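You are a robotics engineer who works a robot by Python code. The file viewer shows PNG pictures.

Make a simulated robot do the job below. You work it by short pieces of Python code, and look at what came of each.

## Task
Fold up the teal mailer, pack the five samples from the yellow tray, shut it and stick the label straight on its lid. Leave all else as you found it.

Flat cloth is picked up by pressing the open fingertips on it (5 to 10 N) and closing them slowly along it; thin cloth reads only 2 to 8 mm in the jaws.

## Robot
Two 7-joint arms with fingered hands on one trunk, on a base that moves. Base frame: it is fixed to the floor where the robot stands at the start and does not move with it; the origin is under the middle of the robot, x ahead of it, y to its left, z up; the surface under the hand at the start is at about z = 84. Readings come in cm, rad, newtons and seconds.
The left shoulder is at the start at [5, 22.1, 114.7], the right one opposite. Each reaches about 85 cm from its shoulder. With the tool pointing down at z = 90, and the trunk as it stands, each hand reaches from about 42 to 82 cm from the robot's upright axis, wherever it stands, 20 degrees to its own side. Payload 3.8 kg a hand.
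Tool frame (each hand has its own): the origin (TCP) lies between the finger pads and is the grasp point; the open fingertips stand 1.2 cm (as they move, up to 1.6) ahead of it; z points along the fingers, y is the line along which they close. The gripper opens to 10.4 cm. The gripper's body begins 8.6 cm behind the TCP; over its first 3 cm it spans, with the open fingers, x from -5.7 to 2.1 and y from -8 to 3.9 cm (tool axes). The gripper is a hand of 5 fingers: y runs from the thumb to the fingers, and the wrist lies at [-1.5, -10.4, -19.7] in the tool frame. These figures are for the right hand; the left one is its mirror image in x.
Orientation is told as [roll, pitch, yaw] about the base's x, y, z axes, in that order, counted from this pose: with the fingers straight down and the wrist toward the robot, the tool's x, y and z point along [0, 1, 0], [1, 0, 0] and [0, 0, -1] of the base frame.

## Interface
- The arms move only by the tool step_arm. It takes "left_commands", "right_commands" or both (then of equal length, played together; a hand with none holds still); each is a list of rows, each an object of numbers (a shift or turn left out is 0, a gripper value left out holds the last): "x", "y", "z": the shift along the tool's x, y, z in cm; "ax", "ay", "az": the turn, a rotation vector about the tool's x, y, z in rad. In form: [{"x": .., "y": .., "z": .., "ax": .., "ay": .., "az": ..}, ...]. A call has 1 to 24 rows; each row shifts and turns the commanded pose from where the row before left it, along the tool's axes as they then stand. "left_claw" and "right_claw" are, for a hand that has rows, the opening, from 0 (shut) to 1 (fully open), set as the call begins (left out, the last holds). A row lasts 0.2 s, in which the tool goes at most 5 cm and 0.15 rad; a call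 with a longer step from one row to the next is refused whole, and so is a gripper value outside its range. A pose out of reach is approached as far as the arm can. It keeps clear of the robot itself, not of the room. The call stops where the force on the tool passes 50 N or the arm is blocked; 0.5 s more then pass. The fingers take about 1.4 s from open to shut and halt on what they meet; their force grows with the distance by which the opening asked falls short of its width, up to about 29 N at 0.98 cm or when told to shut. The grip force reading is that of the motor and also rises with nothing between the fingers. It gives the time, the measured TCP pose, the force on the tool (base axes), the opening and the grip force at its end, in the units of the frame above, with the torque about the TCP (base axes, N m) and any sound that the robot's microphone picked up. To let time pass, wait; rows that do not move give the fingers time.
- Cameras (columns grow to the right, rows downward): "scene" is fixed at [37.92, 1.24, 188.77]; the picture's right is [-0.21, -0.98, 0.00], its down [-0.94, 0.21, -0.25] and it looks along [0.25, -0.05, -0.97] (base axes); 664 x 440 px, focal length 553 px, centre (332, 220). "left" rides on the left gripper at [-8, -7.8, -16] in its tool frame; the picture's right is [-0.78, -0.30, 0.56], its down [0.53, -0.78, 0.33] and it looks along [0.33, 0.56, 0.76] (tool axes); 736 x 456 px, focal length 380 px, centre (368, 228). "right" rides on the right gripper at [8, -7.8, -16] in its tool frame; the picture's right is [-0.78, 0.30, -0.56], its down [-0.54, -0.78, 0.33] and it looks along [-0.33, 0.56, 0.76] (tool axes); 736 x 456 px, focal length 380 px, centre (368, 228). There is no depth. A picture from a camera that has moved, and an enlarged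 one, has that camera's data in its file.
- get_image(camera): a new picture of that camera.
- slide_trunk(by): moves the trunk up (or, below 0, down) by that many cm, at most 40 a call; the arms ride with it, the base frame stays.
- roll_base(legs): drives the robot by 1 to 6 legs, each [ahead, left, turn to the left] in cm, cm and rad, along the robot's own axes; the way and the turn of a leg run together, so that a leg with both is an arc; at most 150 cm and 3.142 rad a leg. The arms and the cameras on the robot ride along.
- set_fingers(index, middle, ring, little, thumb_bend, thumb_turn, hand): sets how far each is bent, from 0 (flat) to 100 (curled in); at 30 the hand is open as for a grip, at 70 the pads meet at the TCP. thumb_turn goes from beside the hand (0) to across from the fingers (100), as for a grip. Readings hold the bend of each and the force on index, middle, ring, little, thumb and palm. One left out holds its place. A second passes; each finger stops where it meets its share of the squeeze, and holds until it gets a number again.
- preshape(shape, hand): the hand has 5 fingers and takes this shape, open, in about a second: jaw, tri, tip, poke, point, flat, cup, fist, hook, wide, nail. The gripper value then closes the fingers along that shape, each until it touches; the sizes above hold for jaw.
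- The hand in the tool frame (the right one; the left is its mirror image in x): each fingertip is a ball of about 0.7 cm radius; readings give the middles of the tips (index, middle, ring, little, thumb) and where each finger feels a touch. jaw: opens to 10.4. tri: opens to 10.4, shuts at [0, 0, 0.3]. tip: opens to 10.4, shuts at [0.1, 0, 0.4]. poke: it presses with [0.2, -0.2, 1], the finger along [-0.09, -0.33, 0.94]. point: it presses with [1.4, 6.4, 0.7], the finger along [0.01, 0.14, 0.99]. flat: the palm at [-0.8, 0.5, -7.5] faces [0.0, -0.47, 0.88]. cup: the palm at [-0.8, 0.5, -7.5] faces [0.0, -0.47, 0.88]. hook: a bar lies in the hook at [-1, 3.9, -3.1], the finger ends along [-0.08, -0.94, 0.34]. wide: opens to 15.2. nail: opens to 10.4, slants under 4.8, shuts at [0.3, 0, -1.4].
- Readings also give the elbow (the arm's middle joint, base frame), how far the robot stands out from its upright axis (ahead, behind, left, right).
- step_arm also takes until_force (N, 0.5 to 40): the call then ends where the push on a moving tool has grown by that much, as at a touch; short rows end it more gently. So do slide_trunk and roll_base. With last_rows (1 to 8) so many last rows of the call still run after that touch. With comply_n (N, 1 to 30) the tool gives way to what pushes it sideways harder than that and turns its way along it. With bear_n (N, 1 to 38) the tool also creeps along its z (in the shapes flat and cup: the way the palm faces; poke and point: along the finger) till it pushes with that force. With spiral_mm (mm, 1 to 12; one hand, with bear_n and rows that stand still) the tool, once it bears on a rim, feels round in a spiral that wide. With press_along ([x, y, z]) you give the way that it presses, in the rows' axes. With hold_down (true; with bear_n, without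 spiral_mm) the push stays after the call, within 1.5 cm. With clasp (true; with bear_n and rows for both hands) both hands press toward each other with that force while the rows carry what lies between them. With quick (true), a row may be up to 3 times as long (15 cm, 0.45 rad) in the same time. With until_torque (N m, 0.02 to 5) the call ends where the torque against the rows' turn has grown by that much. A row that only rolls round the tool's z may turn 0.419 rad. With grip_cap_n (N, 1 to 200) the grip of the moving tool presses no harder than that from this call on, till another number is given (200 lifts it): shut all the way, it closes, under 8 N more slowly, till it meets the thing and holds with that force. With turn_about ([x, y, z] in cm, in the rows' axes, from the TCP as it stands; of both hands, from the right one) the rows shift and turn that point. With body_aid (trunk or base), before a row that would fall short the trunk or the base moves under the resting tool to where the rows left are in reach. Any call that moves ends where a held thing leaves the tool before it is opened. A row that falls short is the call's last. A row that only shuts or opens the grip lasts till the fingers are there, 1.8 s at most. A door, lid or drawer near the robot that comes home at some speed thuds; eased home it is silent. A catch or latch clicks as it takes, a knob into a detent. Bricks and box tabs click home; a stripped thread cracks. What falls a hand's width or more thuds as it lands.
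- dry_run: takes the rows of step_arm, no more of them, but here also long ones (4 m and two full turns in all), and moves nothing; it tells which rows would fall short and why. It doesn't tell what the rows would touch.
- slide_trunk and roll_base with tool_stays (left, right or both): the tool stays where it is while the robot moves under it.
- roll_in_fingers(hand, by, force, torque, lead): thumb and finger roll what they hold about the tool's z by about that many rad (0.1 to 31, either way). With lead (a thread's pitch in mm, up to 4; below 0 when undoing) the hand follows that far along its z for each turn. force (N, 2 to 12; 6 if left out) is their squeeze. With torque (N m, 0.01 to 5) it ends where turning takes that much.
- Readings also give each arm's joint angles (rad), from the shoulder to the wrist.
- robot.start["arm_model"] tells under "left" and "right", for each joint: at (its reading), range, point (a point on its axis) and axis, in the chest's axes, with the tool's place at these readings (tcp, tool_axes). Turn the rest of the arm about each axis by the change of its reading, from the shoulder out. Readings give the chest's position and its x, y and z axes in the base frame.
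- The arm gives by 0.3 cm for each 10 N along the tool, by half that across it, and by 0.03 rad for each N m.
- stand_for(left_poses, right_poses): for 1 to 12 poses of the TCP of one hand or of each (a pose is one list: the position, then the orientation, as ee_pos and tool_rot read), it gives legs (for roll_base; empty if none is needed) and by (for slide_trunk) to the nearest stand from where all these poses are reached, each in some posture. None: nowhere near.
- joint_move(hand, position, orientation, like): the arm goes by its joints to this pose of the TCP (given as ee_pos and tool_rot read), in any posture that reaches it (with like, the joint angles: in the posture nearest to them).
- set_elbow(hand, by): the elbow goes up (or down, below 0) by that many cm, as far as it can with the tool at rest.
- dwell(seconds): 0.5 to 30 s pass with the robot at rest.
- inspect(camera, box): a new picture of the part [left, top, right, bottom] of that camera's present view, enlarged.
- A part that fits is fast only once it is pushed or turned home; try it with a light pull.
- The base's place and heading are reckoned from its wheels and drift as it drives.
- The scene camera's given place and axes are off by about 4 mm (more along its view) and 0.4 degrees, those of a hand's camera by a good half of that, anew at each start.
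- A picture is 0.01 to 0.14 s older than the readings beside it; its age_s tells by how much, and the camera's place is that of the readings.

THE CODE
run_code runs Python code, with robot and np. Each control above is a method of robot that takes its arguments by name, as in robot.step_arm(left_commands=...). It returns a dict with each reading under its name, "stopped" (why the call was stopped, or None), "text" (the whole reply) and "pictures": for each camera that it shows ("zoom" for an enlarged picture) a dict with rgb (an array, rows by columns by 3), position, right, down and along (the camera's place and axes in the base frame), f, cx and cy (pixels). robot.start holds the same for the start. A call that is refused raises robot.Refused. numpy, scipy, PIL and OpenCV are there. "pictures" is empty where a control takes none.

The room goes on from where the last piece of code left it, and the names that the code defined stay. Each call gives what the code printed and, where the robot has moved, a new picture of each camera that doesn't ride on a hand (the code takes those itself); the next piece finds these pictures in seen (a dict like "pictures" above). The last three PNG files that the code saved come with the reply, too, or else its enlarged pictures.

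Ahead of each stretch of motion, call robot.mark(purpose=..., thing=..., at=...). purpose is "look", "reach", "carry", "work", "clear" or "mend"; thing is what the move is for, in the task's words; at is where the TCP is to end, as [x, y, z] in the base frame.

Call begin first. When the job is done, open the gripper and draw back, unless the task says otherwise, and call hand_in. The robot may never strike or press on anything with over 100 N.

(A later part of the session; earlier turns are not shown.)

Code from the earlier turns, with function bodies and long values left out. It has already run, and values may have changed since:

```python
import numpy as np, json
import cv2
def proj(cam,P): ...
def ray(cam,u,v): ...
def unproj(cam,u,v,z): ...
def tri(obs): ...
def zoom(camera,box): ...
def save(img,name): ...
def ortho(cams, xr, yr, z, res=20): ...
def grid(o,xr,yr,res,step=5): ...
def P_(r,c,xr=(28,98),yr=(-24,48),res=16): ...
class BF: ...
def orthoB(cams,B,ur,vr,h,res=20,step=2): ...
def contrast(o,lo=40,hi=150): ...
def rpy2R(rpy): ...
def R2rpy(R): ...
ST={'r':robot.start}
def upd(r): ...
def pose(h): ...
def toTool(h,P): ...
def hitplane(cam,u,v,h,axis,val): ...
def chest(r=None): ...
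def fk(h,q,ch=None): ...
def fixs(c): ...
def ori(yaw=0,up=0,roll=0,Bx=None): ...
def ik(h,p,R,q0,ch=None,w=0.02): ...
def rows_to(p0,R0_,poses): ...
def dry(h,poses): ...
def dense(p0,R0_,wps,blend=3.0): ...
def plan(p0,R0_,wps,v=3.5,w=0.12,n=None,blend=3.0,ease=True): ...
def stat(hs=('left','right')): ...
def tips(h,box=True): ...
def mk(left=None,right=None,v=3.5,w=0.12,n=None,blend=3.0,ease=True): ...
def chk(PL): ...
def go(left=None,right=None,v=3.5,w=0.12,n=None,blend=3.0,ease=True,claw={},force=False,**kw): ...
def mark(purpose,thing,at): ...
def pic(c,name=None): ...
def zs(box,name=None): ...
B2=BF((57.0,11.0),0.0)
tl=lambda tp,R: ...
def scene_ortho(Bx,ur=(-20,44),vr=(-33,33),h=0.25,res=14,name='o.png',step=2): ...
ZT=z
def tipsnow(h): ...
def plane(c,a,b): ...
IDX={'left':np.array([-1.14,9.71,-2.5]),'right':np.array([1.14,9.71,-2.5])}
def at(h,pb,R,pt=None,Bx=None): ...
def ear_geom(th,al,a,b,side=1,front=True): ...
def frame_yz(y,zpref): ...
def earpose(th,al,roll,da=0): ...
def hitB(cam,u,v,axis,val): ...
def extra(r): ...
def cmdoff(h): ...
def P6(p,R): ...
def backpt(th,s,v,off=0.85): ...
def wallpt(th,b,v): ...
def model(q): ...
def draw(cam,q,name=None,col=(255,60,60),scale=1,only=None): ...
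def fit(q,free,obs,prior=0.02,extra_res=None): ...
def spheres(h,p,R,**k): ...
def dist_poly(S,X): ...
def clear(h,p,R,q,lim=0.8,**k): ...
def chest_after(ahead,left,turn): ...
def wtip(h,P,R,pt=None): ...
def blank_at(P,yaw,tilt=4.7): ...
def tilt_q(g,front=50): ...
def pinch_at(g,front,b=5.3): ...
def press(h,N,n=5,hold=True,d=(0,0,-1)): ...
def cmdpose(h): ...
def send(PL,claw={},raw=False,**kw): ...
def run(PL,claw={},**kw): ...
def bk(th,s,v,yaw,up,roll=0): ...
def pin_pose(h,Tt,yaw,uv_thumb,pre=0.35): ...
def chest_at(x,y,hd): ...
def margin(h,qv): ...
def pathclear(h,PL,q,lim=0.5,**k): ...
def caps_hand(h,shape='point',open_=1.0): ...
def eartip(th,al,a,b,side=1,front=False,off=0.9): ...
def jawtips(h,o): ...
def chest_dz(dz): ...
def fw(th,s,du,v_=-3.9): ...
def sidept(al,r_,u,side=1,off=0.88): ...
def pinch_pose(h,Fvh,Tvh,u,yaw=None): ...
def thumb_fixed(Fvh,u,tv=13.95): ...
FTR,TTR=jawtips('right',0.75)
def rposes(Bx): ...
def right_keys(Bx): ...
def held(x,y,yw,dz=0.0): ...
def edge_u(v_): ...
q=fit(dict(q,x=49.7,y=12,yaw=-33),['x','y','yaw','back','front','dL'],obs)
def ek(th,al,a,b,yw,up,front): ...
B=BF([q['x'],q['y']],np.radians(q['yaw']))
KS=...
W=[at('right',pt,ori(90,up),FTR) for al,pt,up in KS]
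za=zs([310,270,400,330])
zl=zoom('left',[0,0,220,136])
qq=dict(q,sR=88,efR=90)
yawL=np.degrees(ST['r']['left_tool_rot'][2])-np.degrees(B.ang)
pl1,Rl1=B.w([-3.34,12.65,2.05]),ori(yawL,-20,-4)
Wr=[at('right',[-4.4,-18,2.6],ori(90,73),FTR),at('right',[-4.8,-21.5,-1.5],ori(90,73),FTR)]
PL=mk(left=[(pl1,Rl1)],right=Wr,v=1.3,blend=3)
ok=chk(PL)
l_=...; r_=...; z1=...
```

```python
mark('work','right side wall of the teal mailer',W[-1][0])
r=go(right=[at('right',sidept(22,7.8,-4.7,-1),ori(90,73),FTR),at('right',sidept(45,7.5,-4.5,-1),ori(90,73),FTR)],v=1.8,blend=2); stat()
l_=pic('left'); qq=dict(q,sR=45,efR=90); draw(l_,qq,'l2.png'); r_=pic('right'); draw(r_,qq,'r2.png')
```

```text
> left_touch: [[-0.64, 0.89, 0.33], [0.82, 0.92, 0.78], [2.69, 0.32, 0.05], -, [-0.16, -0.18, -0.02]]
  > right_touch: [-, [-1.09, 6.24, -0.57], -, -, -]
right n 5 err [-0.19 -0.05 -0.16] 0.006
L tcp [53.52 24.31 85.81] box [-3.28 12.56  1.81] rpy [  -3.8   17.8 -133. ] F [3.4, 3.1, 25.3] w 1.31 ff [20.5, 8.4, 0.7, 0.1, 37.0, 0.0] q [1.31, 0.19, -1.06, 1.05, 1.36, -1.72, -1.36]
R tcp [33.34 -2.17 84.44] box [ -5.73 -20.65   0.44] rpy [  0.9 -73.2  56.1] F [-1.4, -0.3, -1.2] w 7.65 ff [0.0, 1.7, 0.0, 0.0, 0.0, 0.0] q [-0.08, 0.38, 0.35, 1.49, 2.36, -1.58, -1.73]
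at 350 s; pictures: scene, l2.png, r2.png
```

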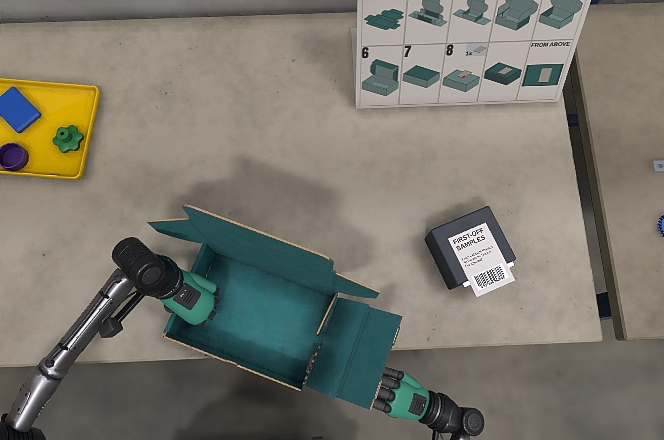

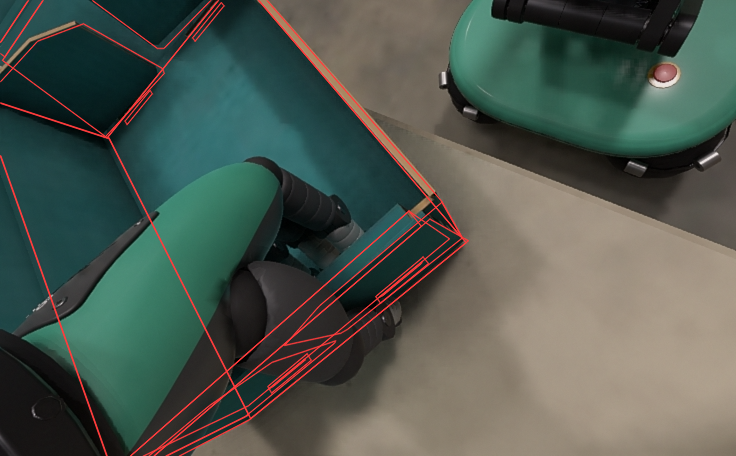

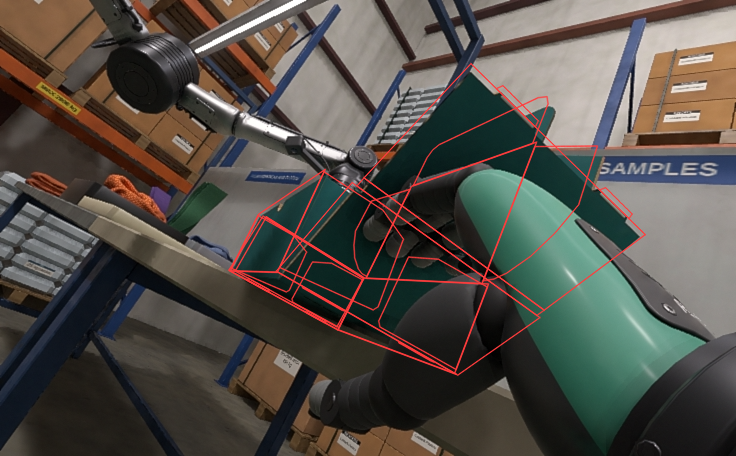

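```python
r=go(right=[at('right',sidept(67,7.3,-4.2,-1),ori(90,73),FTR),at('right',sidept(87,7.3,-4.0,-1),ori(90,73),FTR)],v=1.8,blend=2); stat(['right'])
za=zs([230,240,410,420]); draw(za,dict(q,sR=88,efR=90),'za2.png',scale=2)
if np.linalg.norm(r['right_force'])<4.5:
    KS=[(0,[-3.8,-14.0,11.0],73),(8,[-3.7,-13.2,12.7],74),(30,[-3.6,-11.4,12.7],74),(60,[-3.4,-9.3,11.4],60),(86,[-3.2,-8.2,9.6],52)]
    W=[at('right',pt,ori(90,up),FTR) for al,pt,up in KS]
    mark('work','right inner wall of the teal mailer',W[-1][0])
    r=go(right=W,v=1.3,blend=1.5); stat(); print(tips('right').round(1))
    qq=dict(q,sR=90,efR=90,s1R=43,s2R=43)
    z1=zs([230,240,410,420]); draw(z1,qq,'o.png',scale=2); r_=pic('right'); draw(r_,qq,'r2.png')
```

```text
> left_touch: [[-0.61, 0.85, 0.29], [0.79, 0.87, 0.87], [2.72, 0.26, 0.06], -, [-0.17, -0.17, 0.06]]
  > right_touch: [[1.01, 5.03, 1.16], [-0.67, 4.71, 1.22], -, -, -]
right n 5 err [ 0.02 -0.12 -0.01] 0.001
R tcp [36.52  1.39 87.15] box [ -5.01 -15.93   3.15] rpy [ -0.2 -73.   57. ] F [-1.3, -0.4, -0.3] w 7.73 ff [0.3, 1.2, 0.0, 0.0, 0.0, 0.0] q [-0.06, 0.36, 0.28, 1.61, 2.33, -1.44, -1.68]
  > left_touch: [[-0.56, 0.91, 0.3], [0.79, 0.91, 0.77], [2.78, 0.31, 0.17], -, [-0.24, -0.21, -0.01]]
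  > right_touch: [[0.65, 4.32, 0.82], [-1.0, 4.31, 0.82], -, -, [-0.04, -4.34, 0.86]]
right n 10 err [-0.09  0.17  0.1 ] 0.007
L tcp [53.51 24.31 85.81] box [-3.29 12.55  1.81] rpy [  -3.8   17.8 -133. ] F [4.5, 2.5, 24.3] w 1.3 ff [20.4, 8.3, 0.7, 0.1, 36.7, 0.1] q [1.31, 0.19, -1.06, 1.05, 1.36, -1.72, -1.36]
R tcp [39.53  5.01 90.32] box [ -4.47 -11.25   6.32] rpy [ -0.5 -52.3  57.2] F [-2.2, -1.3, 2.5] w 7.78 ff [1.5, 0.9, 0.0, 0.0, 0.6, 0.0] q [-0.04, 0.56, 0.18, 1.91, 2.05, -1.13, -1.34]
[[ -5.1  -8.    9.8]
 [ -3.3  -8.1   9.8]
 [ -1.7  -8.4  10. ]
 [ -0.2  -9.5  10.9]
 [ -4.4 -13.9   2.5]]
at 353 s; pictures: scene, za2.png, o.png, r2.png
```

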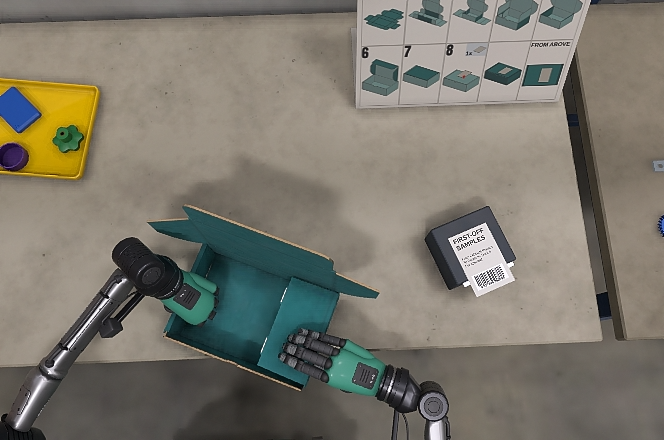

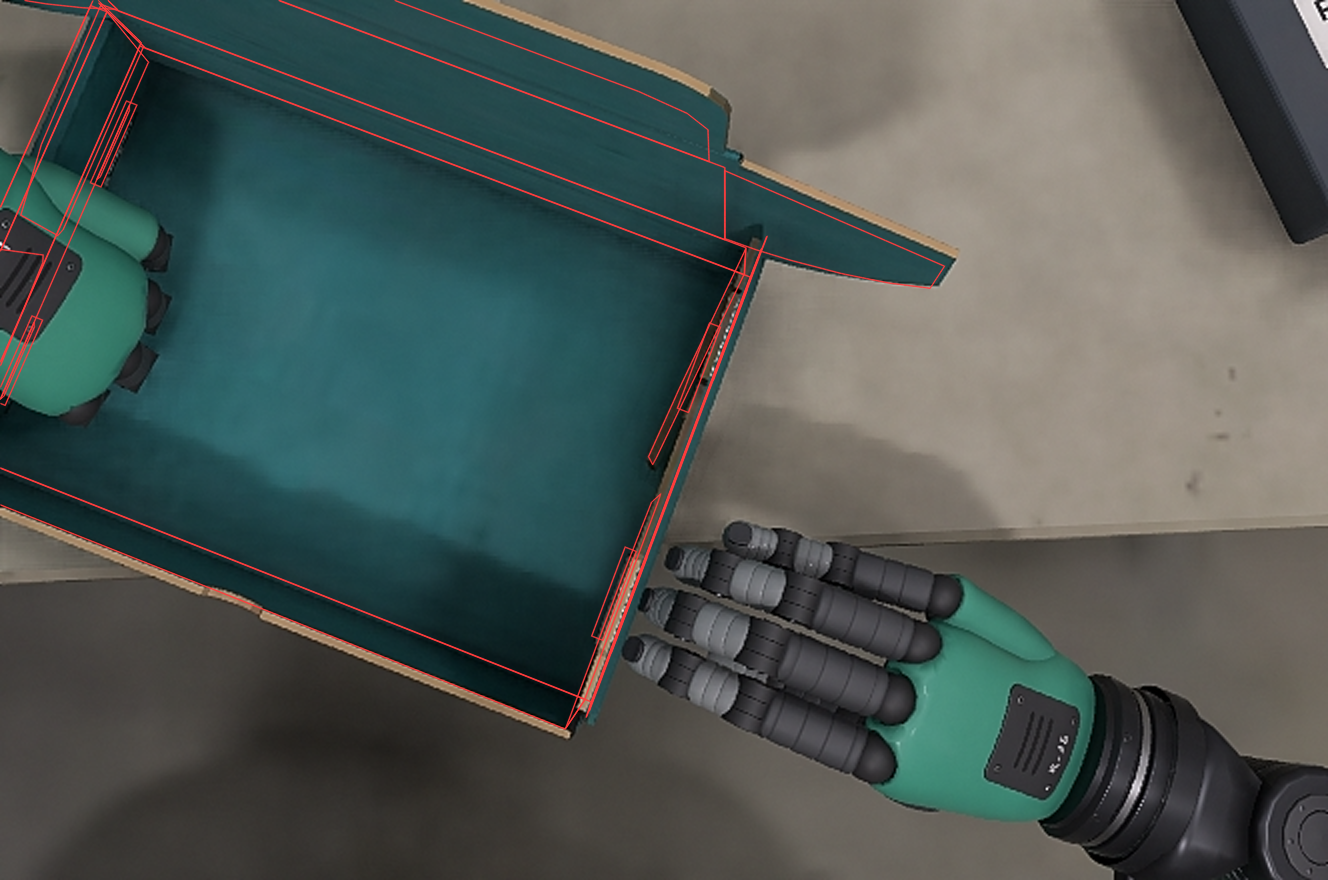

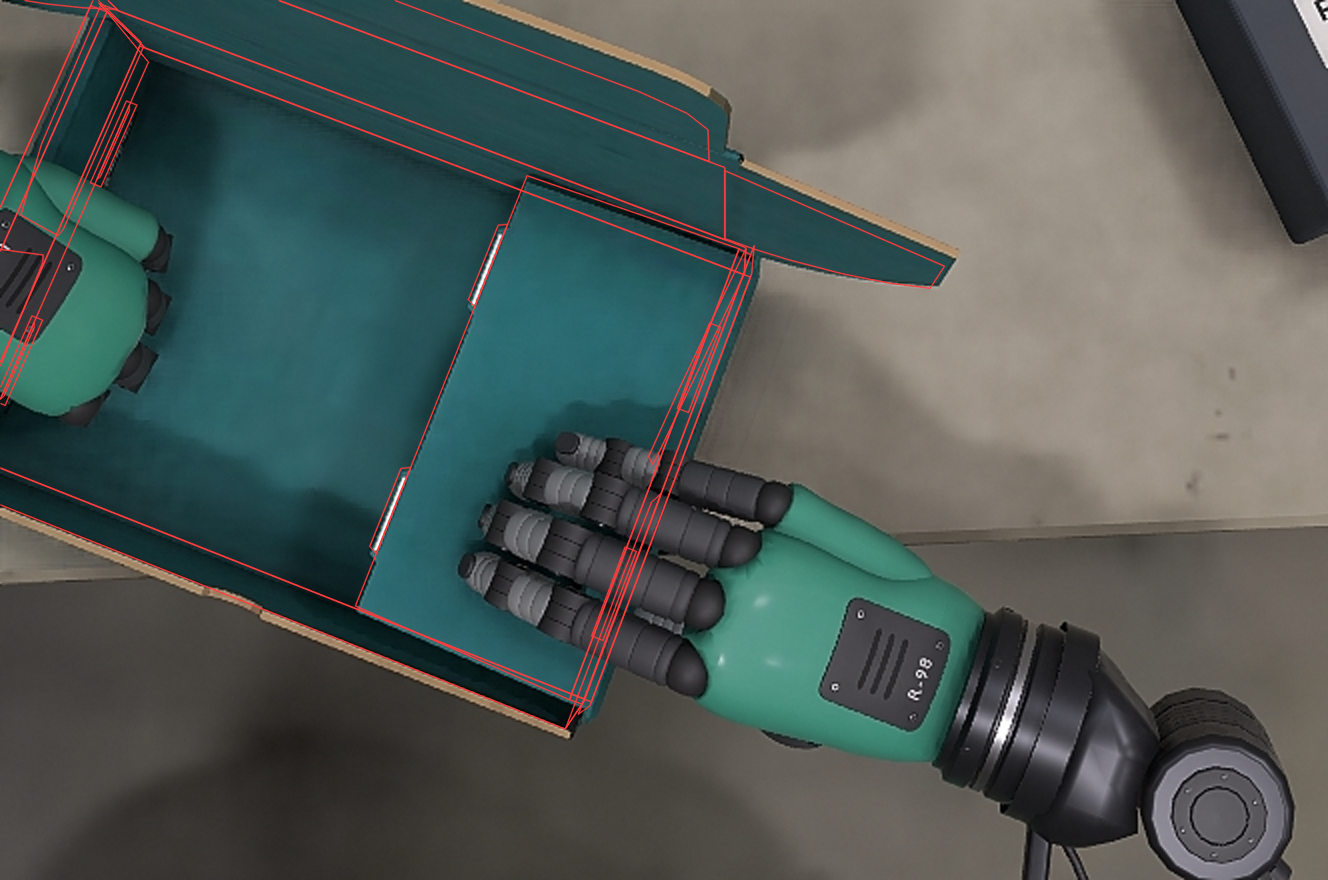

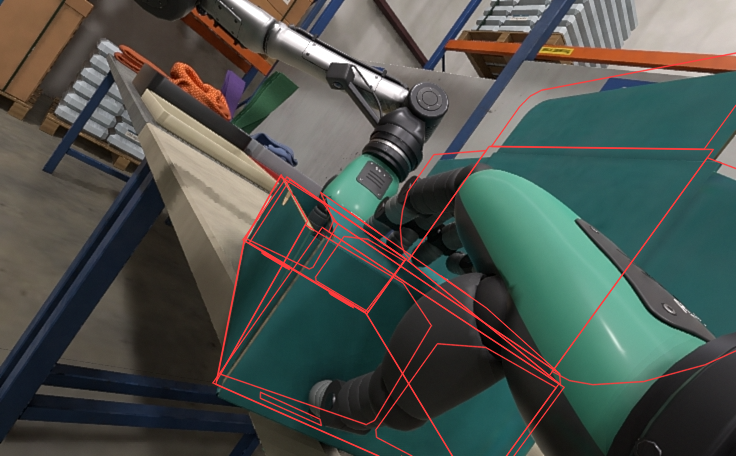

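```python
mark('work','right inner wall of the teal mailer',B.w([-3.2,-12.5,2.3]))
ok=True
for Fv,Tv,n_ in (((8.0,6.9),(14.15,2.7),4),((8.2,3.9),(14.25,2.7),4)):
    (pA,RA),o,up=pinch_pose('right',Fv,Tv,-3.8); print(round(o,2),round(up),clear('right',pA,RA,dict(q,sR=90,efR=90,ebR=90,s1R=75,s2R=70 if Fv[1]<5 else 45),0.2,shape='jaw',open_=o))
    r=go(right=[(pA,RA)],n=n_,ease=False,claw={'right':o}); stat(['right']); print(tips('right')[[0,1,4]].round(1))
    if r['stopped'] or np.linalg.norm(r['right_force'])>12: ok=False; break
if ok:
    r=go(right=[(B.w([-3.3,-11.65,2.35]),ori(90,-5))],n=4,ease=False,claw={'right':0.32}); stat(['right']); print(tips('right').round(1))
    ok=not r['stopped'] and np.linalg.norm(r['right_force'])<12
if ok:
    pA,RA=B.w([-3.2,-12.6,2.4]),ori(90,-5)
    PL=mk(right=[(pA,RA)],n=3,ease=False); PL['right']+=[(pA,RA)]*4
    r=run(PL,claw={'right':0.0}); stat(); print(tips('right').round(1))
q.update(sR=90,efR=90,ebR=90,s1R=90,s2R=90)
z1=zs([230,240,410,420]); draw(z1,q,'o.png',scale=2,only=['back','inR','sR','slotfR','slotbR','front']); zl=zoom('left',[60,0,300,150]); save(zl['rgb'],'l2.png')
```

```text
0.58 36 {'finger-inR': -0.2}
  > left_touch: [[-0.6, 0.97, 0.3], [0.79, 0.9, 0.87], [2.71, 0.33, 0.14], -, [-0.14, -0.22, 0.02]]
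  > right_touch: [[0.65, 3.53, 0.72], [-1.12, 3.51, 0.73], [-2.67, 3.24, 0.26], -, [-0.06, -2.94, 0.76]]
right n 4 err [-0.11  0.05  0.23] 0.009
R tcp [39.99  4.71 89.3 ] box [ -3.92 -11.25   5.3 ] rpy [  0.3 -35.9  57.2] F [-1.5, 0.3, 3.2] w 6.23 ff [1.8, 0.9, 0.7, 0.0, 1.1, 0.0] q [0.04, 0.74, 0.08, 1.98, 1.84, -1.08, -1.09]
[[ -4.6  -7.7   7.3]
 [ -2.9  -7.6   7.4]
 [ -4.  -13.9   2.9]]
0.45 13 {'finger-inR': -0.2}
  > left_touch: [[-0.61, 0.94, 0.3], [0.82, 0.82, 0.8], [2.64, 0.28, 0.03], -, [-0.24, -0.18, -0.02]]
  > right_touch: [[0.6, 2.37, 0.64], [-1.09, 2.37, 0.65], -, -, [-0.05, -1.96, 0.32]]
right n 4 err [ 0.1  -0.12 -0.05] 0.012
R tcp [40.18  4.51 87.56] box [ -3.65 -11.32   3.56] rpy [ -0.1 -12.4  56.5] F [-1.1, -1.4, 2.5] w 4.35 ff [1.8, 0.6, 0.0, 0.0, 3.9, 0.1] q [0.3, 0.94, -0.2, 2.05, 1.52, -1.14, -0.69]
[[ -4.2  -8.4   3.8]
 [ -2.5  -8.3   3.9]
 [ -3.7 -13.8   2.7]]
  > left_touch: [[-0.56, 0.91, 0.32], [0.84, 0.94, 0.89], [2.62, 0.3, 0.07], -, [-0.21, -0.2, -0.05]]
  > right_touch: [[0.59, 1.52, 0.45], -, -, -, [0.12, -1.31, 0.09]]
right n 4 err [-0.23 -0.2   0.27] 0.007
R tcp [40.06  3.84 86.62] box [ -3.38 -11.94   2.62] rpy [-0.3  5.  56.6] F [-3.4, -3.8, 4.9] w 3.22 ff [1.5, 0.0, 0.0, 0.0, 6.0, 0.1] q [0.58, 0.9, -0.44, 2.01, 1.31, -1.39, -0.48]
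[[ -3.9  -9.9   2.1]
 [ -2.3  -9.8   2.1]
 [ -0.7  -9.    2.4]
 [  0.9  -9.6   3.6]
 [ -3.5 -13.9   2.6]]
  > left_mean force: [4.83, 4.42, 25.71]
  > left_touch: [[-0.55, 0.95, 0.26], [0.84, 0.94, 0.74], [2.62, 0.29, 0.07], -, [-0.09, -0.18, 0.02]]
  > right_mean force: [-6.06, -6.66, 2.51]
  > right_touch: [[0.48, 0.6, 0.28], [-1.1, 0.64, 0.2], -, -, [-0.02, -0.4, 0.12]]
right n 7 err [-0.1  -0.18 -0.1 ] 0.007
L tcp [53.5  24.37 85.78] box [-3.33 12.6   1.78] rpy [  -3.6   17.9 -132.9] F [4.6, 3.9, 26.0] w 1.31 ff [20.3, 7.6, 0.6, 0.1, 37.7, 0.0] q [1.31, 0.19, -1.06, 1.05, 1.36, -1.71, -1.36]
R tcp [39.76  3.01 86.3 ] box [ -3.18 -12.8    2.3 ] rpy [ 0.3  4.8 57.1] F [-6.5, -6.1, 4.5] w 1.31 ff [9.3, 3.7, 0.0, 0.0, 22.7, 0.0] q [0.56, 0.92, -0.42, 2.0, 1.34, -1.38, -0.52]
[[ -3.7 -11.8   2. ]
 [ -2.1 -11.7   2. ]
 [ -0.4 -11.6   2.3]
 [  1.2 -11.4   3.4]
 [ -3.1 -13.6   2.3]]
at 359 s; pictures: scene, o.png, l2.png
```

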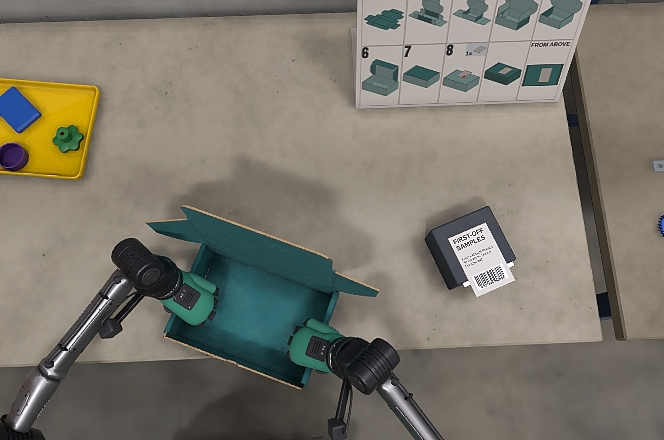

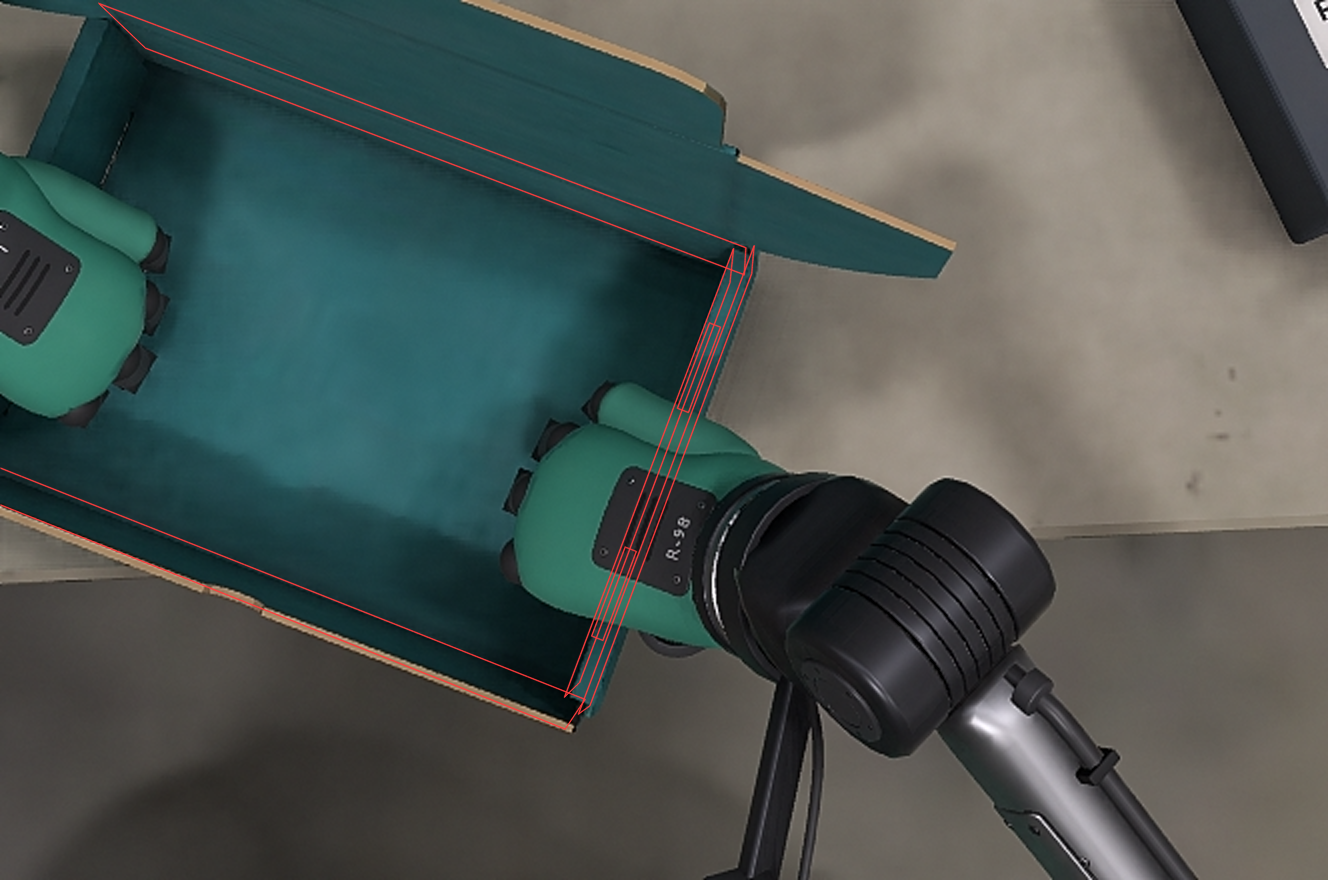

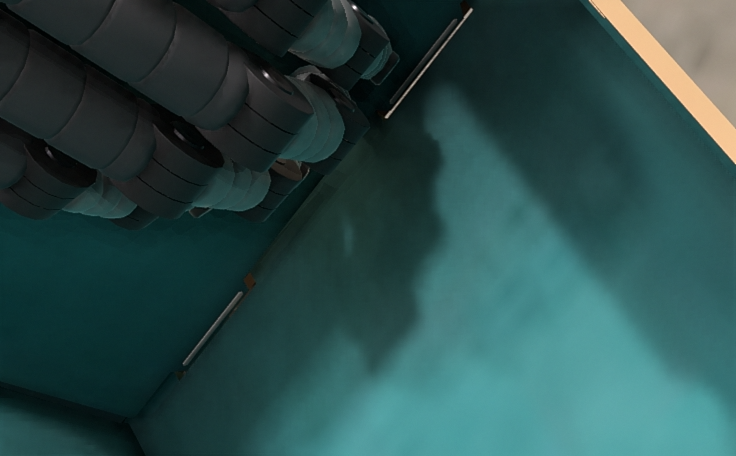

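```python
p,R=pose('right'); p1,R1=B.w([-3.1,-12.95,2.05]),ori(90,1,22)
mark('work','tabs of the right inner wall',p1)
PL=mk(right=[(p1,R1)],n=9,ease=False); PL['right']+=[(p1,R1)]*2
r=run(PL,bear_n=22,press_along=[float(x) for x in R.T@[0,0,-1.]]); stat(); print(tips('right').round(1))
zl=zoom('left',[60,0,300,150]); save(zl['rgb'],'l2.png'); r_=pic('right','r2.png')
```

```text
> left_mean force: [8.8, 1.03, 23.36]
  > left_touch: [[-0.62, 0.81, 0.26], [0.74, 0.81, 0.73], [2.5, 0.31, 0.09], -, [-0.2, -0.23, 0.03]]
  > right_mean force: [-9.95, -3.29, 25.08]
  > right_touch: [[0.59, 0.52, 0.15], [-1.06, 0.48, 0.15], [-2.81, 0.43, -0.11], -, [0.02, -0.38, 0.02]]
  > heard: click, click
right n 11 err [0.14 0.17 0.12] 0.074
L tcp [53.29 24.39 85.79] box [-3.52 12.5   1.79] rpy [  -3.6   17.9 -132.8] F [8.7, 2.6, 23.1] w 1.3 ff [20.0, 7.2, 0.7, 0.0, 37.2, 0.0] q [1.31, 0.19, -1.06, 1.04, 1.35, -1.71, -1.36]
R tcp [39.89  3.01 86.17] box [ -3.07 -12.73   2.17] rpy [18.  -0.6 58.4] F [-8.7, -4.0, 25.9] w 1.12 ff [8.5, 3.8, 1.3, 0.1, 28.3, 18.3] q [0.62, 0.82, -0.41, 1.72, 1.59, -1.52, -0.61]
[[ -3.7 -11.8   2.2]
 [ -2.1 -11.7   1.7]
 [ -0.5 -11.7   1.5]
 [  1.4 -11.3   2. ]
 [ -3.2 -13.7   2.1]]
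at 362 s; pictures: scene, l2.png, r2.png
```

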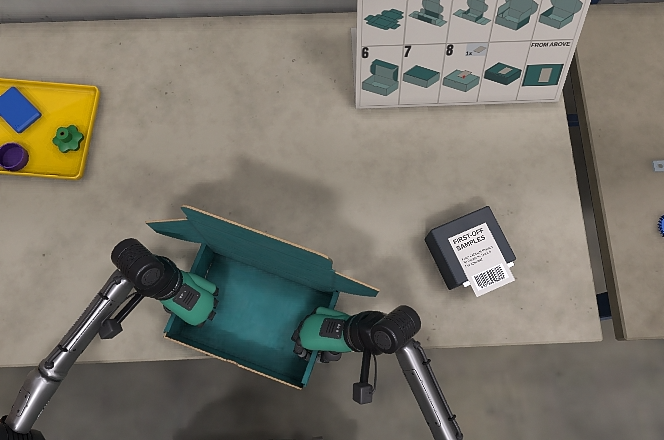

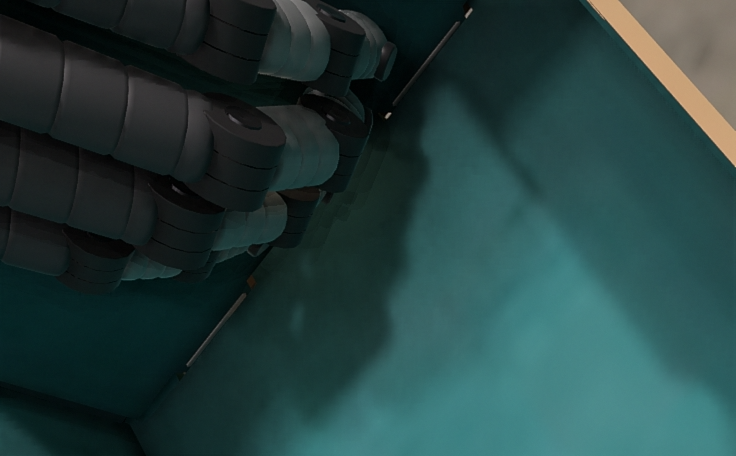

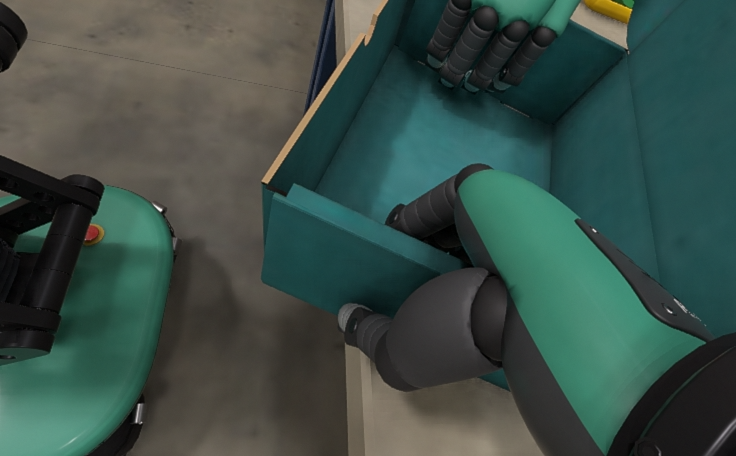

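```python
ZT1=zs([0,60,130,190],'zt.png')
print(robot.start['pictures'].keys()); LS=robot.start['pictures']['left']; save(cv2.resize(LS['rgb'],None,fx=2,fy=2,interpolation=cv2.INTER_CUBIC),'ls.png')
print(type(ZT), ZT['rgb'].shape if isinstance(ZT,dict) else None)
if isinstance(ZT,dict): save(ZT['rgb'],'zt_old.png'); print(ZT['position'],ZT['f'])
```

```text
dict_keys(['scene', 'right', 'left'])
<class 'dict'> (456, 736, 3)
[20.38 26.24 98.8 ] 910.7
at 362 s; pictures: zt.png, ls.png, zt_old.png
```

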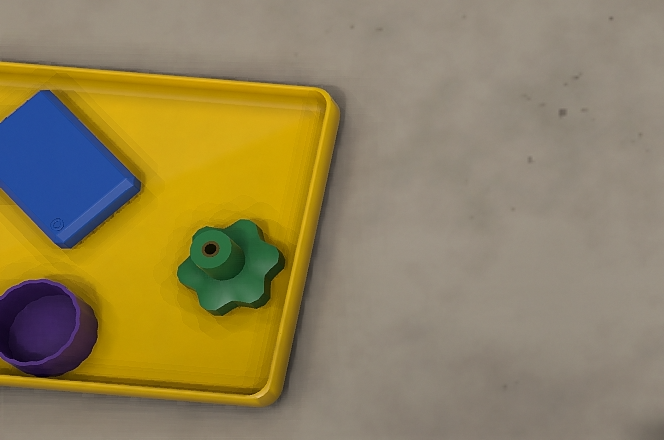

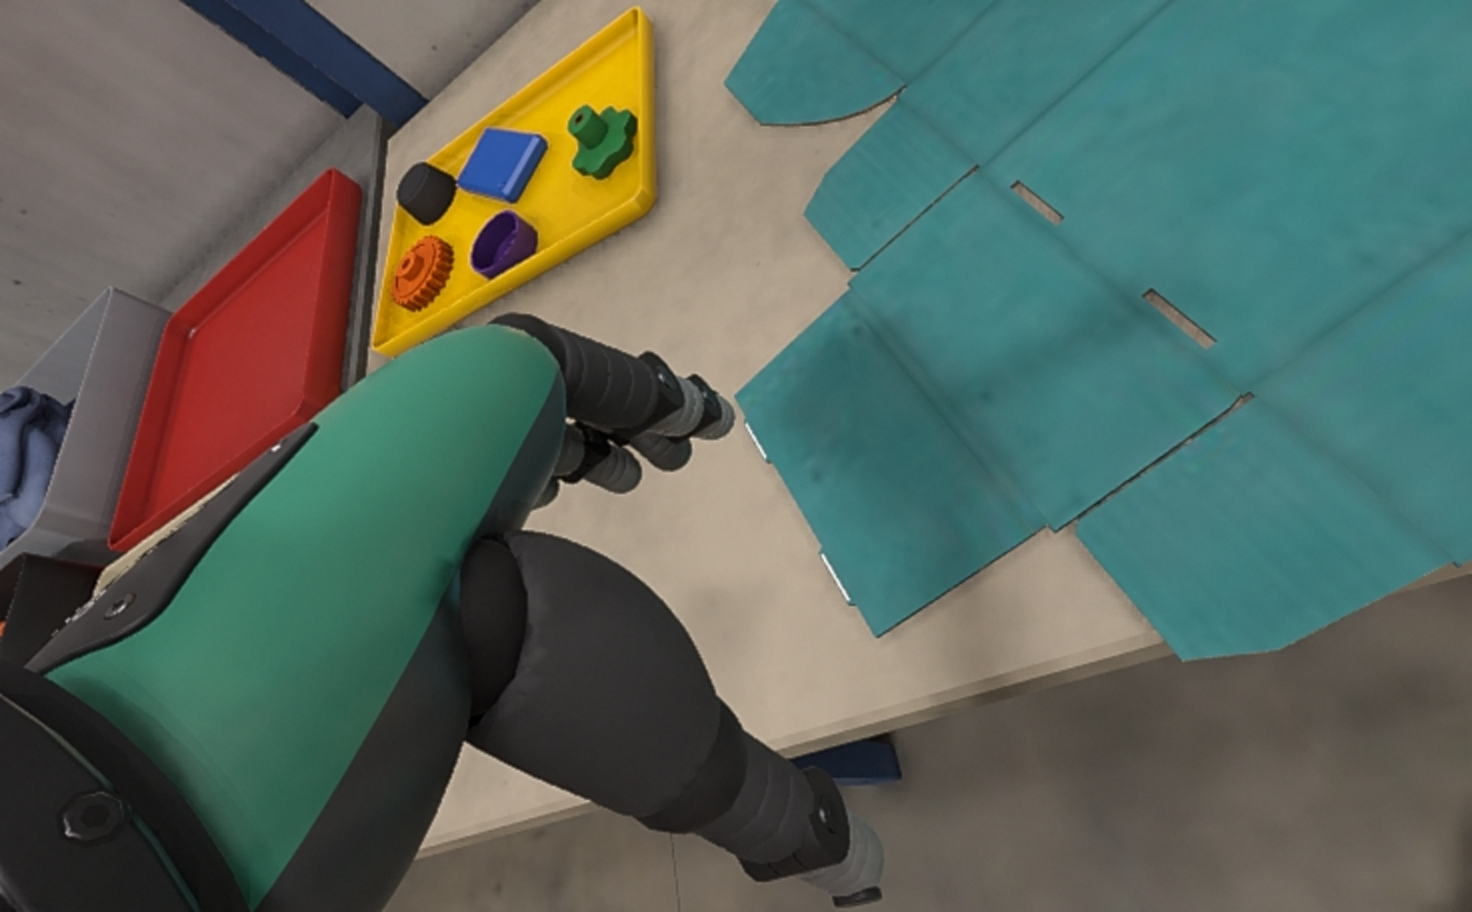

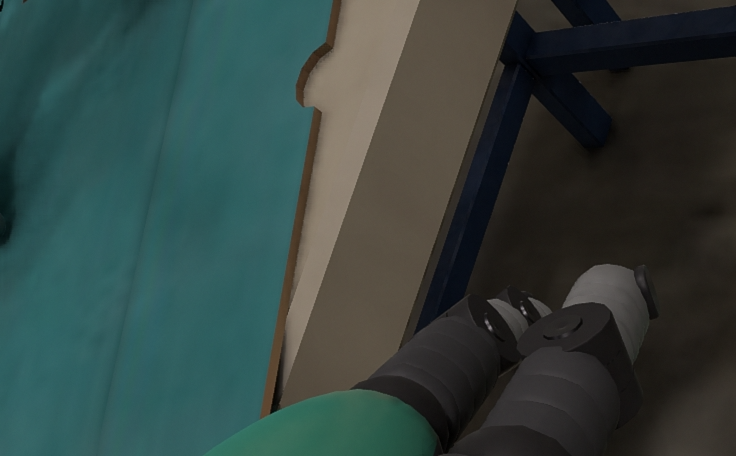

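```python
LS=dict(LS); 
for k_ in ('position','right','down','along'): LS[k_]=np.array(LS[k_],float)
def T2(pL,pS): 
    X=tri([(LS,pL[0]/2,pL[1]/2),(ZT1,pS[0],pS[1])]); return X
print('knob top',T2((581,119),(210,249)))
print('cup rim centre',T2((496,246),(33,330)))
print('blue corner A',T2((541,136),(134,183)), 'blue corner B',T2((503,197),(62,246)))
print('tray near right',T2((647,208),(268,399)),'far right',T2((637,10),(333,92)))
for nm,uv,z in (('gear',(414,268),86.3),('black',(412,188),87.5),('cup',(496,246),87.3),('blue',(497,163),86.0),('knob',(604,141),85.5),('tray near left',(378,350),86),('tray edge',(385,140),84)):
    print(nm,unproj(LS,uv[0]/2,uv[1]/2,z).round(1))
for nm,uv,z in (('knob',(230,270),85.6),('cup',(33,330),87.3),('blueA',(134,183),86),('blueB',(62,246),86),('blueC',(44,92),86)):
    print(nm,unproj(ZT1,uv[0],uv[1],z).round(1))
```

```text
knob top (array([91.89433417, 42.85954682, 87.82474623]), [0.09653054779316639, 0.09653054779316898])
cup rim centre (array([89.74506158, 54.03568224, 86.40965829]), [0.13367903249945554, 0.13367903249945348])
blue corner A (array([98.21396643, 47.77738982, 85.82561022]), [0.13054252077859843, 0.1305425207785996]) blue corner B (array([94.89114239, 52.40455278, 86.06510951]), [0.3507974009933316, 0.3507974009933227])
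tray near right (array([83.4721425 , 41.93017872, 84.42545167]), [0.17114283553895263, 0.17114283553895274]) far right (array([101.84040206,  35.81827936,  85.70218445]), [0.40669331734160663, 0.4066933173416077])
gear [96.4 63.7 86.3]
black [104.6  61.5  87.5]
cup [88.2 53.4 87.3]
blue [99.9 52.7 86. ]
knob [91.8 42.9 85.5]
tray near left [91.3 69.4 86. ]
tray edge [126.2  69.2  84. ]
knob [91.5 42.7 85.6]
cup [89.3 53.4 87.3]
blueA [98.1 47.6 86. ]
blueB [94.9 52.1 86. ]
blueC [105.3  52.4  86. ]
at 362 s; pictures: none, as the robot has not moved
```

```python
sc=pic('scene')
x0,y0,h0=ST['r']['robot x, y, heading']; print(x0,y0,h0)
# base front edge in an earlier scene picture (base at 13.29,2.14,-0.165)
for z in (15,25,35):
    Bb=BF([13.29,2.14],-0.165,0); print(z,[Bb.b(unproj(sc,u_,v_,z)).round(0)[:2].tolist() for u_,v_ in ((247,435),(255,395),(300,372),(340,369),(395,370),(425,385),(437,420))])
for z in (0,10): print('leg',z,unproj(LS,885/2,755/2,z).round(0))
r_=pic('right','r2.png'); l_=pic('left','l2.png')
S=dict(knob=(91.8,42.8,87),cup=(89.7,54,86),blue=(100,52.5,85.3),gear=(96.5,63.8,85.5),black=(104.6,61.5,86.3))
def bestik(h,p_,R_,ch,seeds):
    res=[ik(h,p_,R_,s_,ch) for s_ in seeds]; res.sort(key=lambda a:(round(a[1],1),-margin(h,a[0]))); return res[0]
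seeds=[[1.2,0.4,-0.8,1.0,1.0,-1.2,0],[0.5,0.8,0.2,1.5,0.8,-1.5,0.2],[1.4,0.3,-1.4,0.8,1.2,-1.0,0.3]]
for cand in [(19,38,-28),(21,38,-20),(20,42,-28),(17,38,-35)]:
    ch=chest_at(cand[0],cand[1],np.radians(cand[2])); sh=ch[0]+ch[1]@[3.97,22.1,0]; out=[]
    for nm,p_ in S.items():
        yw=np.degrees(np.arctan2(p_[1]-sh[1],p_[0]-sh[0]))
        for up in (0,10,20,30):
            qv,e=bestik('left',np.array(p_,float),ori(yw,up,Bx=B2),ch,seeds)
            if e<0.05 and qv[3]>0.3: break
        out.append(f"{nm}:{up}/{e:.1f}/q4={qv[3]:.2f}")
    print(cand,sh.round(0),out)
```

```text
-0.98 29.17 -0.167
15 [[6.0, 28.0], [17.0, 26.0], [23.0, 12.0], [23.0, -0.0], [22.0, -17.0], [17.0, -25.0], [7.0, -28.0]]
25 [[7.0, 27.0], [17.0, 24.0], [23.0, 11.0], [23.0, -0.0], [22.0, -16.0], [17.0, -24.0], [8.0, -26.0]]
35 [[8.0, 25.0], [18.0, 23.0], [23.0, 11.0], [23.0, 0.0], [22.0, -15.0], [18.0, -22.0], [9.0, -25.0]]
leg 0 [61. 74.  0.]
leg 10 [59. 70. 10.]
(19, 38, -28) [ 34.  56. 114.] ['knob:0/0.0/q4=1.50', 'cup:0/0.0/q4=1.67', 'blue:0/0.0/q4=1.07', 'gear:0/0.0/q4=1.28', 'black:0/0.0/q4=0.60']
(21, 38, -20) [ 33.  58. 114.] ['knob:0/0.0/q4=1.45', 'cup:0/0.0/q4=1.63', 'blue:0/0.0/q4=1.01', 'gear:0/0.0/q4=1.25', 'black:0/0.0/q4=0.52']
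(20, 42, -28) [ 35.  60. 114.] ['knob:0/0.0/q4=1.50', 'cup:0/0.0/q4=1.70', 'blue:0/0.0/q4=1.12', 'gear:0/0.0/q4=1.36', 'black:0/0.0/q4=0.76']
(17, 38, -35) [ 34.  54. 114.] ['knob:0/0.0/q4=1.53', 'cup:0/0.0/q4=1.67', 'blue:0/0.0/q4=1.08', 'gear:0/0.0/q4=1.26', 'black:0/0.0/q4=0.58']
at 362 s; pictures: r2.png, l2.png
```

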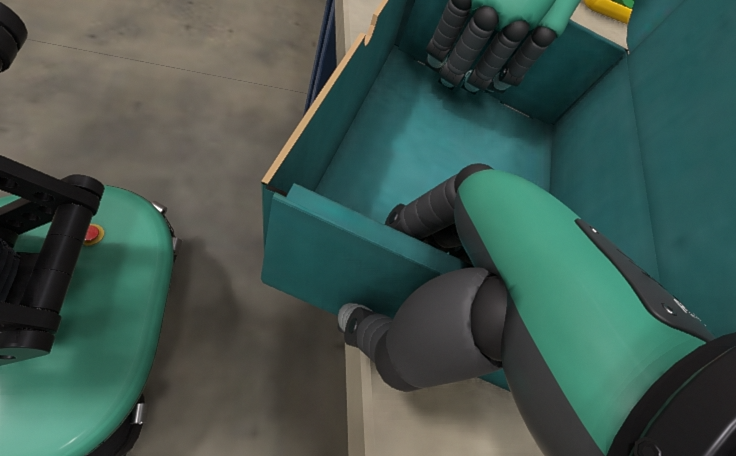

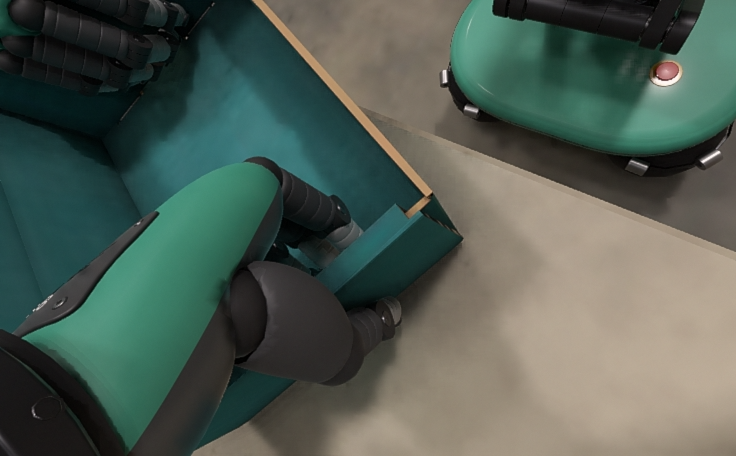

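```python
z1=zs([130,140,490,440])
obs=[(z1,'front',1,117.5,287),(z1,'front',2,318,364.5)]
draw(z1,q,'o.png',scale=2)
def flaptip(be,a,s,side,psi=0,off=0.9):
    be,ps=np.radians(be),np.radians(psi); e=np.array([-np.sin(ps),0,np.cos(ps)]); n=np.array([-np.cos(ps),0,-np.sin(ps)]); ev=np.array([0,side,0.])
    ea=np.cos(be)*ev+np.sin(be)*n; nn=-np.sin(be)*ev+np.cos(be)*n
    return np.array([8.4,side*11.8,8.4])+s*e+a*ea-off*nn
IDX['right']=np.array([1.2,6.4,0.0])
KD=[(-12,5.2,5.8,104,18,0),(25,5.1,5.7,102,18,2),(55,5.0,5.6,96,18,3),(85,5.0,5.6,84,15,2),(112,4.9,5.6,68,15,0),(140,4.7,5.6,58,15,-2),(171,4.6,5.6,55,15,-3)]
WD=[at('right',flaptip(be,a,s,-1,ps),ori(yw,up)) for be,a,s,yw,up,ps in KD]
WMid=[at('right',[10.8,-21.3,14.2],ori(104,18))]
qv=ST['r']['right_joint angles']
for k,(p_,R_) in zip([KD[0]]+KD,WMid+WD):
    qv,e=ik('right',p_,R_,qv); print(k[0],B.b(p_+R_@IDX['right']).round(1),clear('right',p_,R_,dict(q,dR=max(k[0],0),lid=k[5]),0.6,shape='point2'),round(e,2),round(margin('right',qv),2),round(qv[3],2))
```

```text
-12 [ 10.8 -21.3  14.2] {} 0.0 0.15 0.91
-12 [ 10.4 -16.7  14.2] {} 0.0 0.22 1.01
25 [  6.9 -16.8  14. ] {'index-dR': 0.5} 0.0 0.3 1.3
55 [  4.5 -15.4  13.8] {'index-dR': 0.5} 0.0 0.44 1.55
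85 [  3.3 -13.1  13.8] {'index-dR': 0.5} 0.0 0.61 1.84
112 [  3.5 -10.8  14. ] {'index-dR': 0.4} 0.0 0.43 2.09
140 [ 4.9 -8.8 14.1] {'index-dR': 0.3} 0.0 0.35 2.17
171 [ 7.1 -7.4 14.1] {'index-dR': 0.0} 0.0 0.4 2.11
at 362 s; pictures: o.png
```

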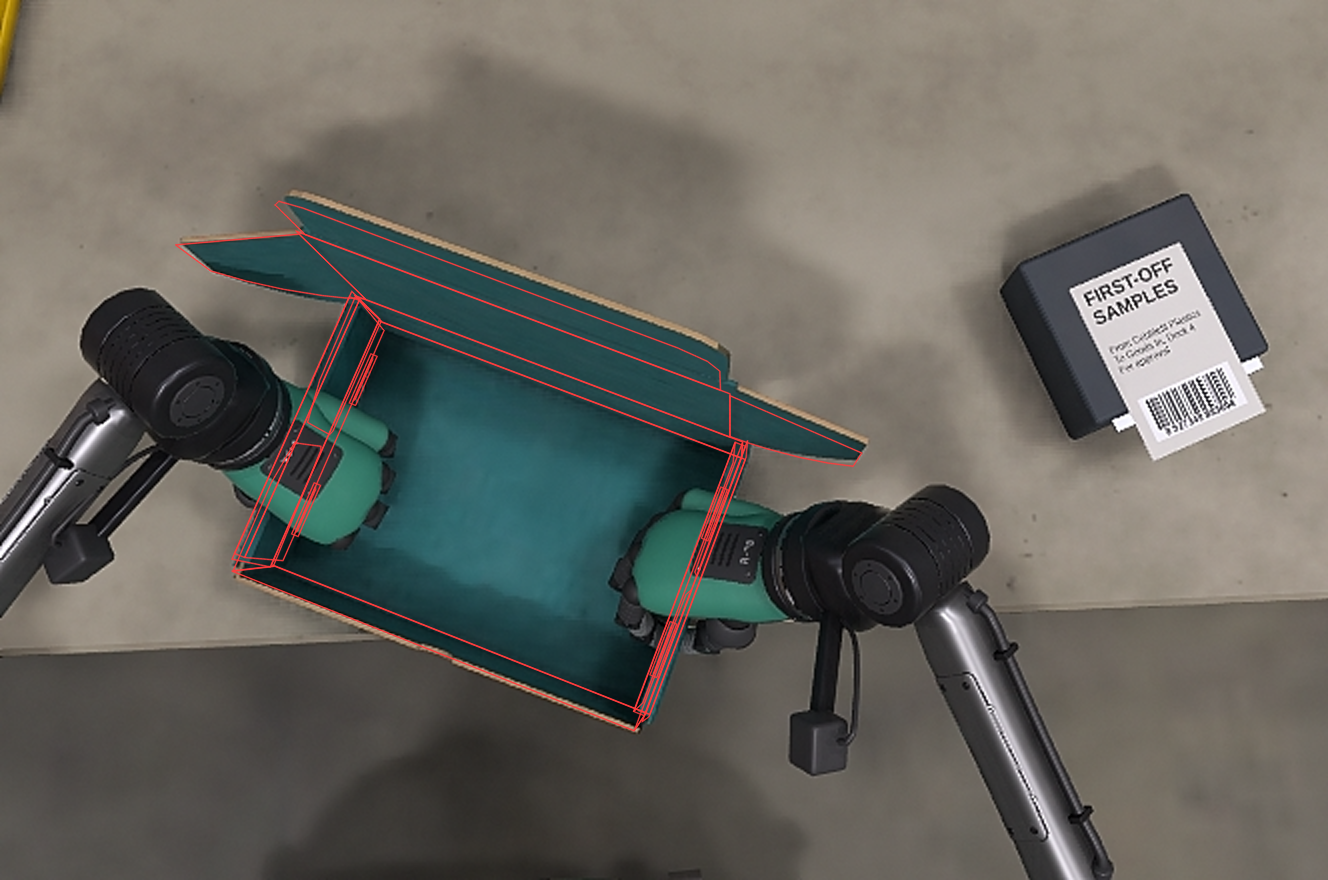

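```python
print(q)
print(KD)
stat()
zs([200,60,520,400],'s0.png')
```

```text
{'x': 49.41497215836896, 'y': 11.997840257710934, 'z': 84.2, 'yaw': -33.08940314277421, 'pitch': 0, 'roll': 0, 'front': 84.4968069988889, 'back': 90.14263953870605, 'lid': 0, 'tuck': 0, 'efL': 90, 'efR': 90, 'ebL': 90, 'ebR': 90, 'dL': 20.00245197835027, 'dR': 0, 'sL': 90, 's1L': 90, 's2L': 90, 'sR': 90, 's1R': 90, 's2R': 90}
[(-12, 5.2, 5.8, 104, 18, 0), (25, 5.1, 5.7, 102, 18, 2), (55, 5.0, 5.6, 96, 18, 3), (85, 5.0, 5.6, 84, 15, 2), (112, 4.9, 5.6, 68, 15, 0), (140, 4.7, 5.6, 58, 15, -2), (171, 4.6, 5.6, 55, 15, -3)]
L tcp [53.29 24.39 85.79] box [-3.52 12.5   1.79] rpy [  -3.6   17.9 -132.8] F [8.7, 2.6, 23.1] w 1.3 ff [20.0, 7.2, 0.7, 0.0, 37.2, 0.0] q [1.31, 0.19, -1.06, 1.04, 1.35, -1.71, -1.36]
R tcp [39.89  3.01 86.17] box [ -3.07 -12.73   2.17] rpy [18.  -0.6 58.4] F [-8.7, -4.0, 25.9] w 1.12 ff [8.5, 3.8, 1.3, 0.1, 28.3, 18.3] q [0.62, 0.82, -0.41, 1.72, 1.59, -1.52, -0.61]
at 362 s; pictures: s0.png
```

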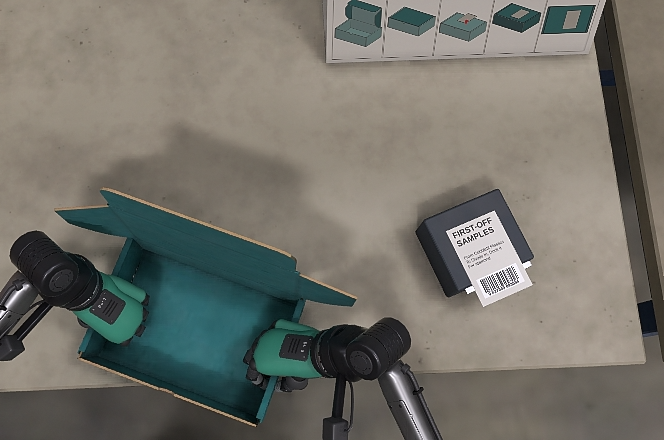

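```python
import inspect as _i
c=pic('scene','s1.png')
print(len(WMid),len(WD))
for w in list(WMid)+list(WD):
    try:
        p,R=w
        print(np.round(B.b(p),1), np.round(B.R.T@R[:,2],2), np.round(B.R.T@R[:,1],2))
    except Exception as e: print(w,e)
pic('right','r1.png');pic('left','l1.png')
```

```text
1 7
[ 13.4 -26.9  12.2] [-0.07  0.3  -0.95] [-0.23  0.92  0.31]
[ 13.  -22.3  12.2] [-0.07  0.3  -0.95] [-0.23  0.92  0.31]
[  9.3 -22.5  12.1] [-0.06  0.3  -0.95] [-0.2   0.93  0.31]
[  6.4 -21.3  11.8] [-0.03  0.31 -0.95] [-0.1   0.95  0.31]
[  3.9 -19.4  12.2] [ 0.03  0.26 -0.97] [0.1  0.96 0.26]
[  2.3 -17.   12.3] [ 0.1   0.24 -0.97] [0.36 0.9  0.26]
[  2.6 -14.7  12.5] [ 0.14  0.22 -0.97] [0.51 0.82 0.26]
[  4.5 -13.1  12.4] [ 0.15  0.21 -0.97] [0.55 0.79 0.26]
at 362 s; pictures: s1.png, r1.png, l1.png
```

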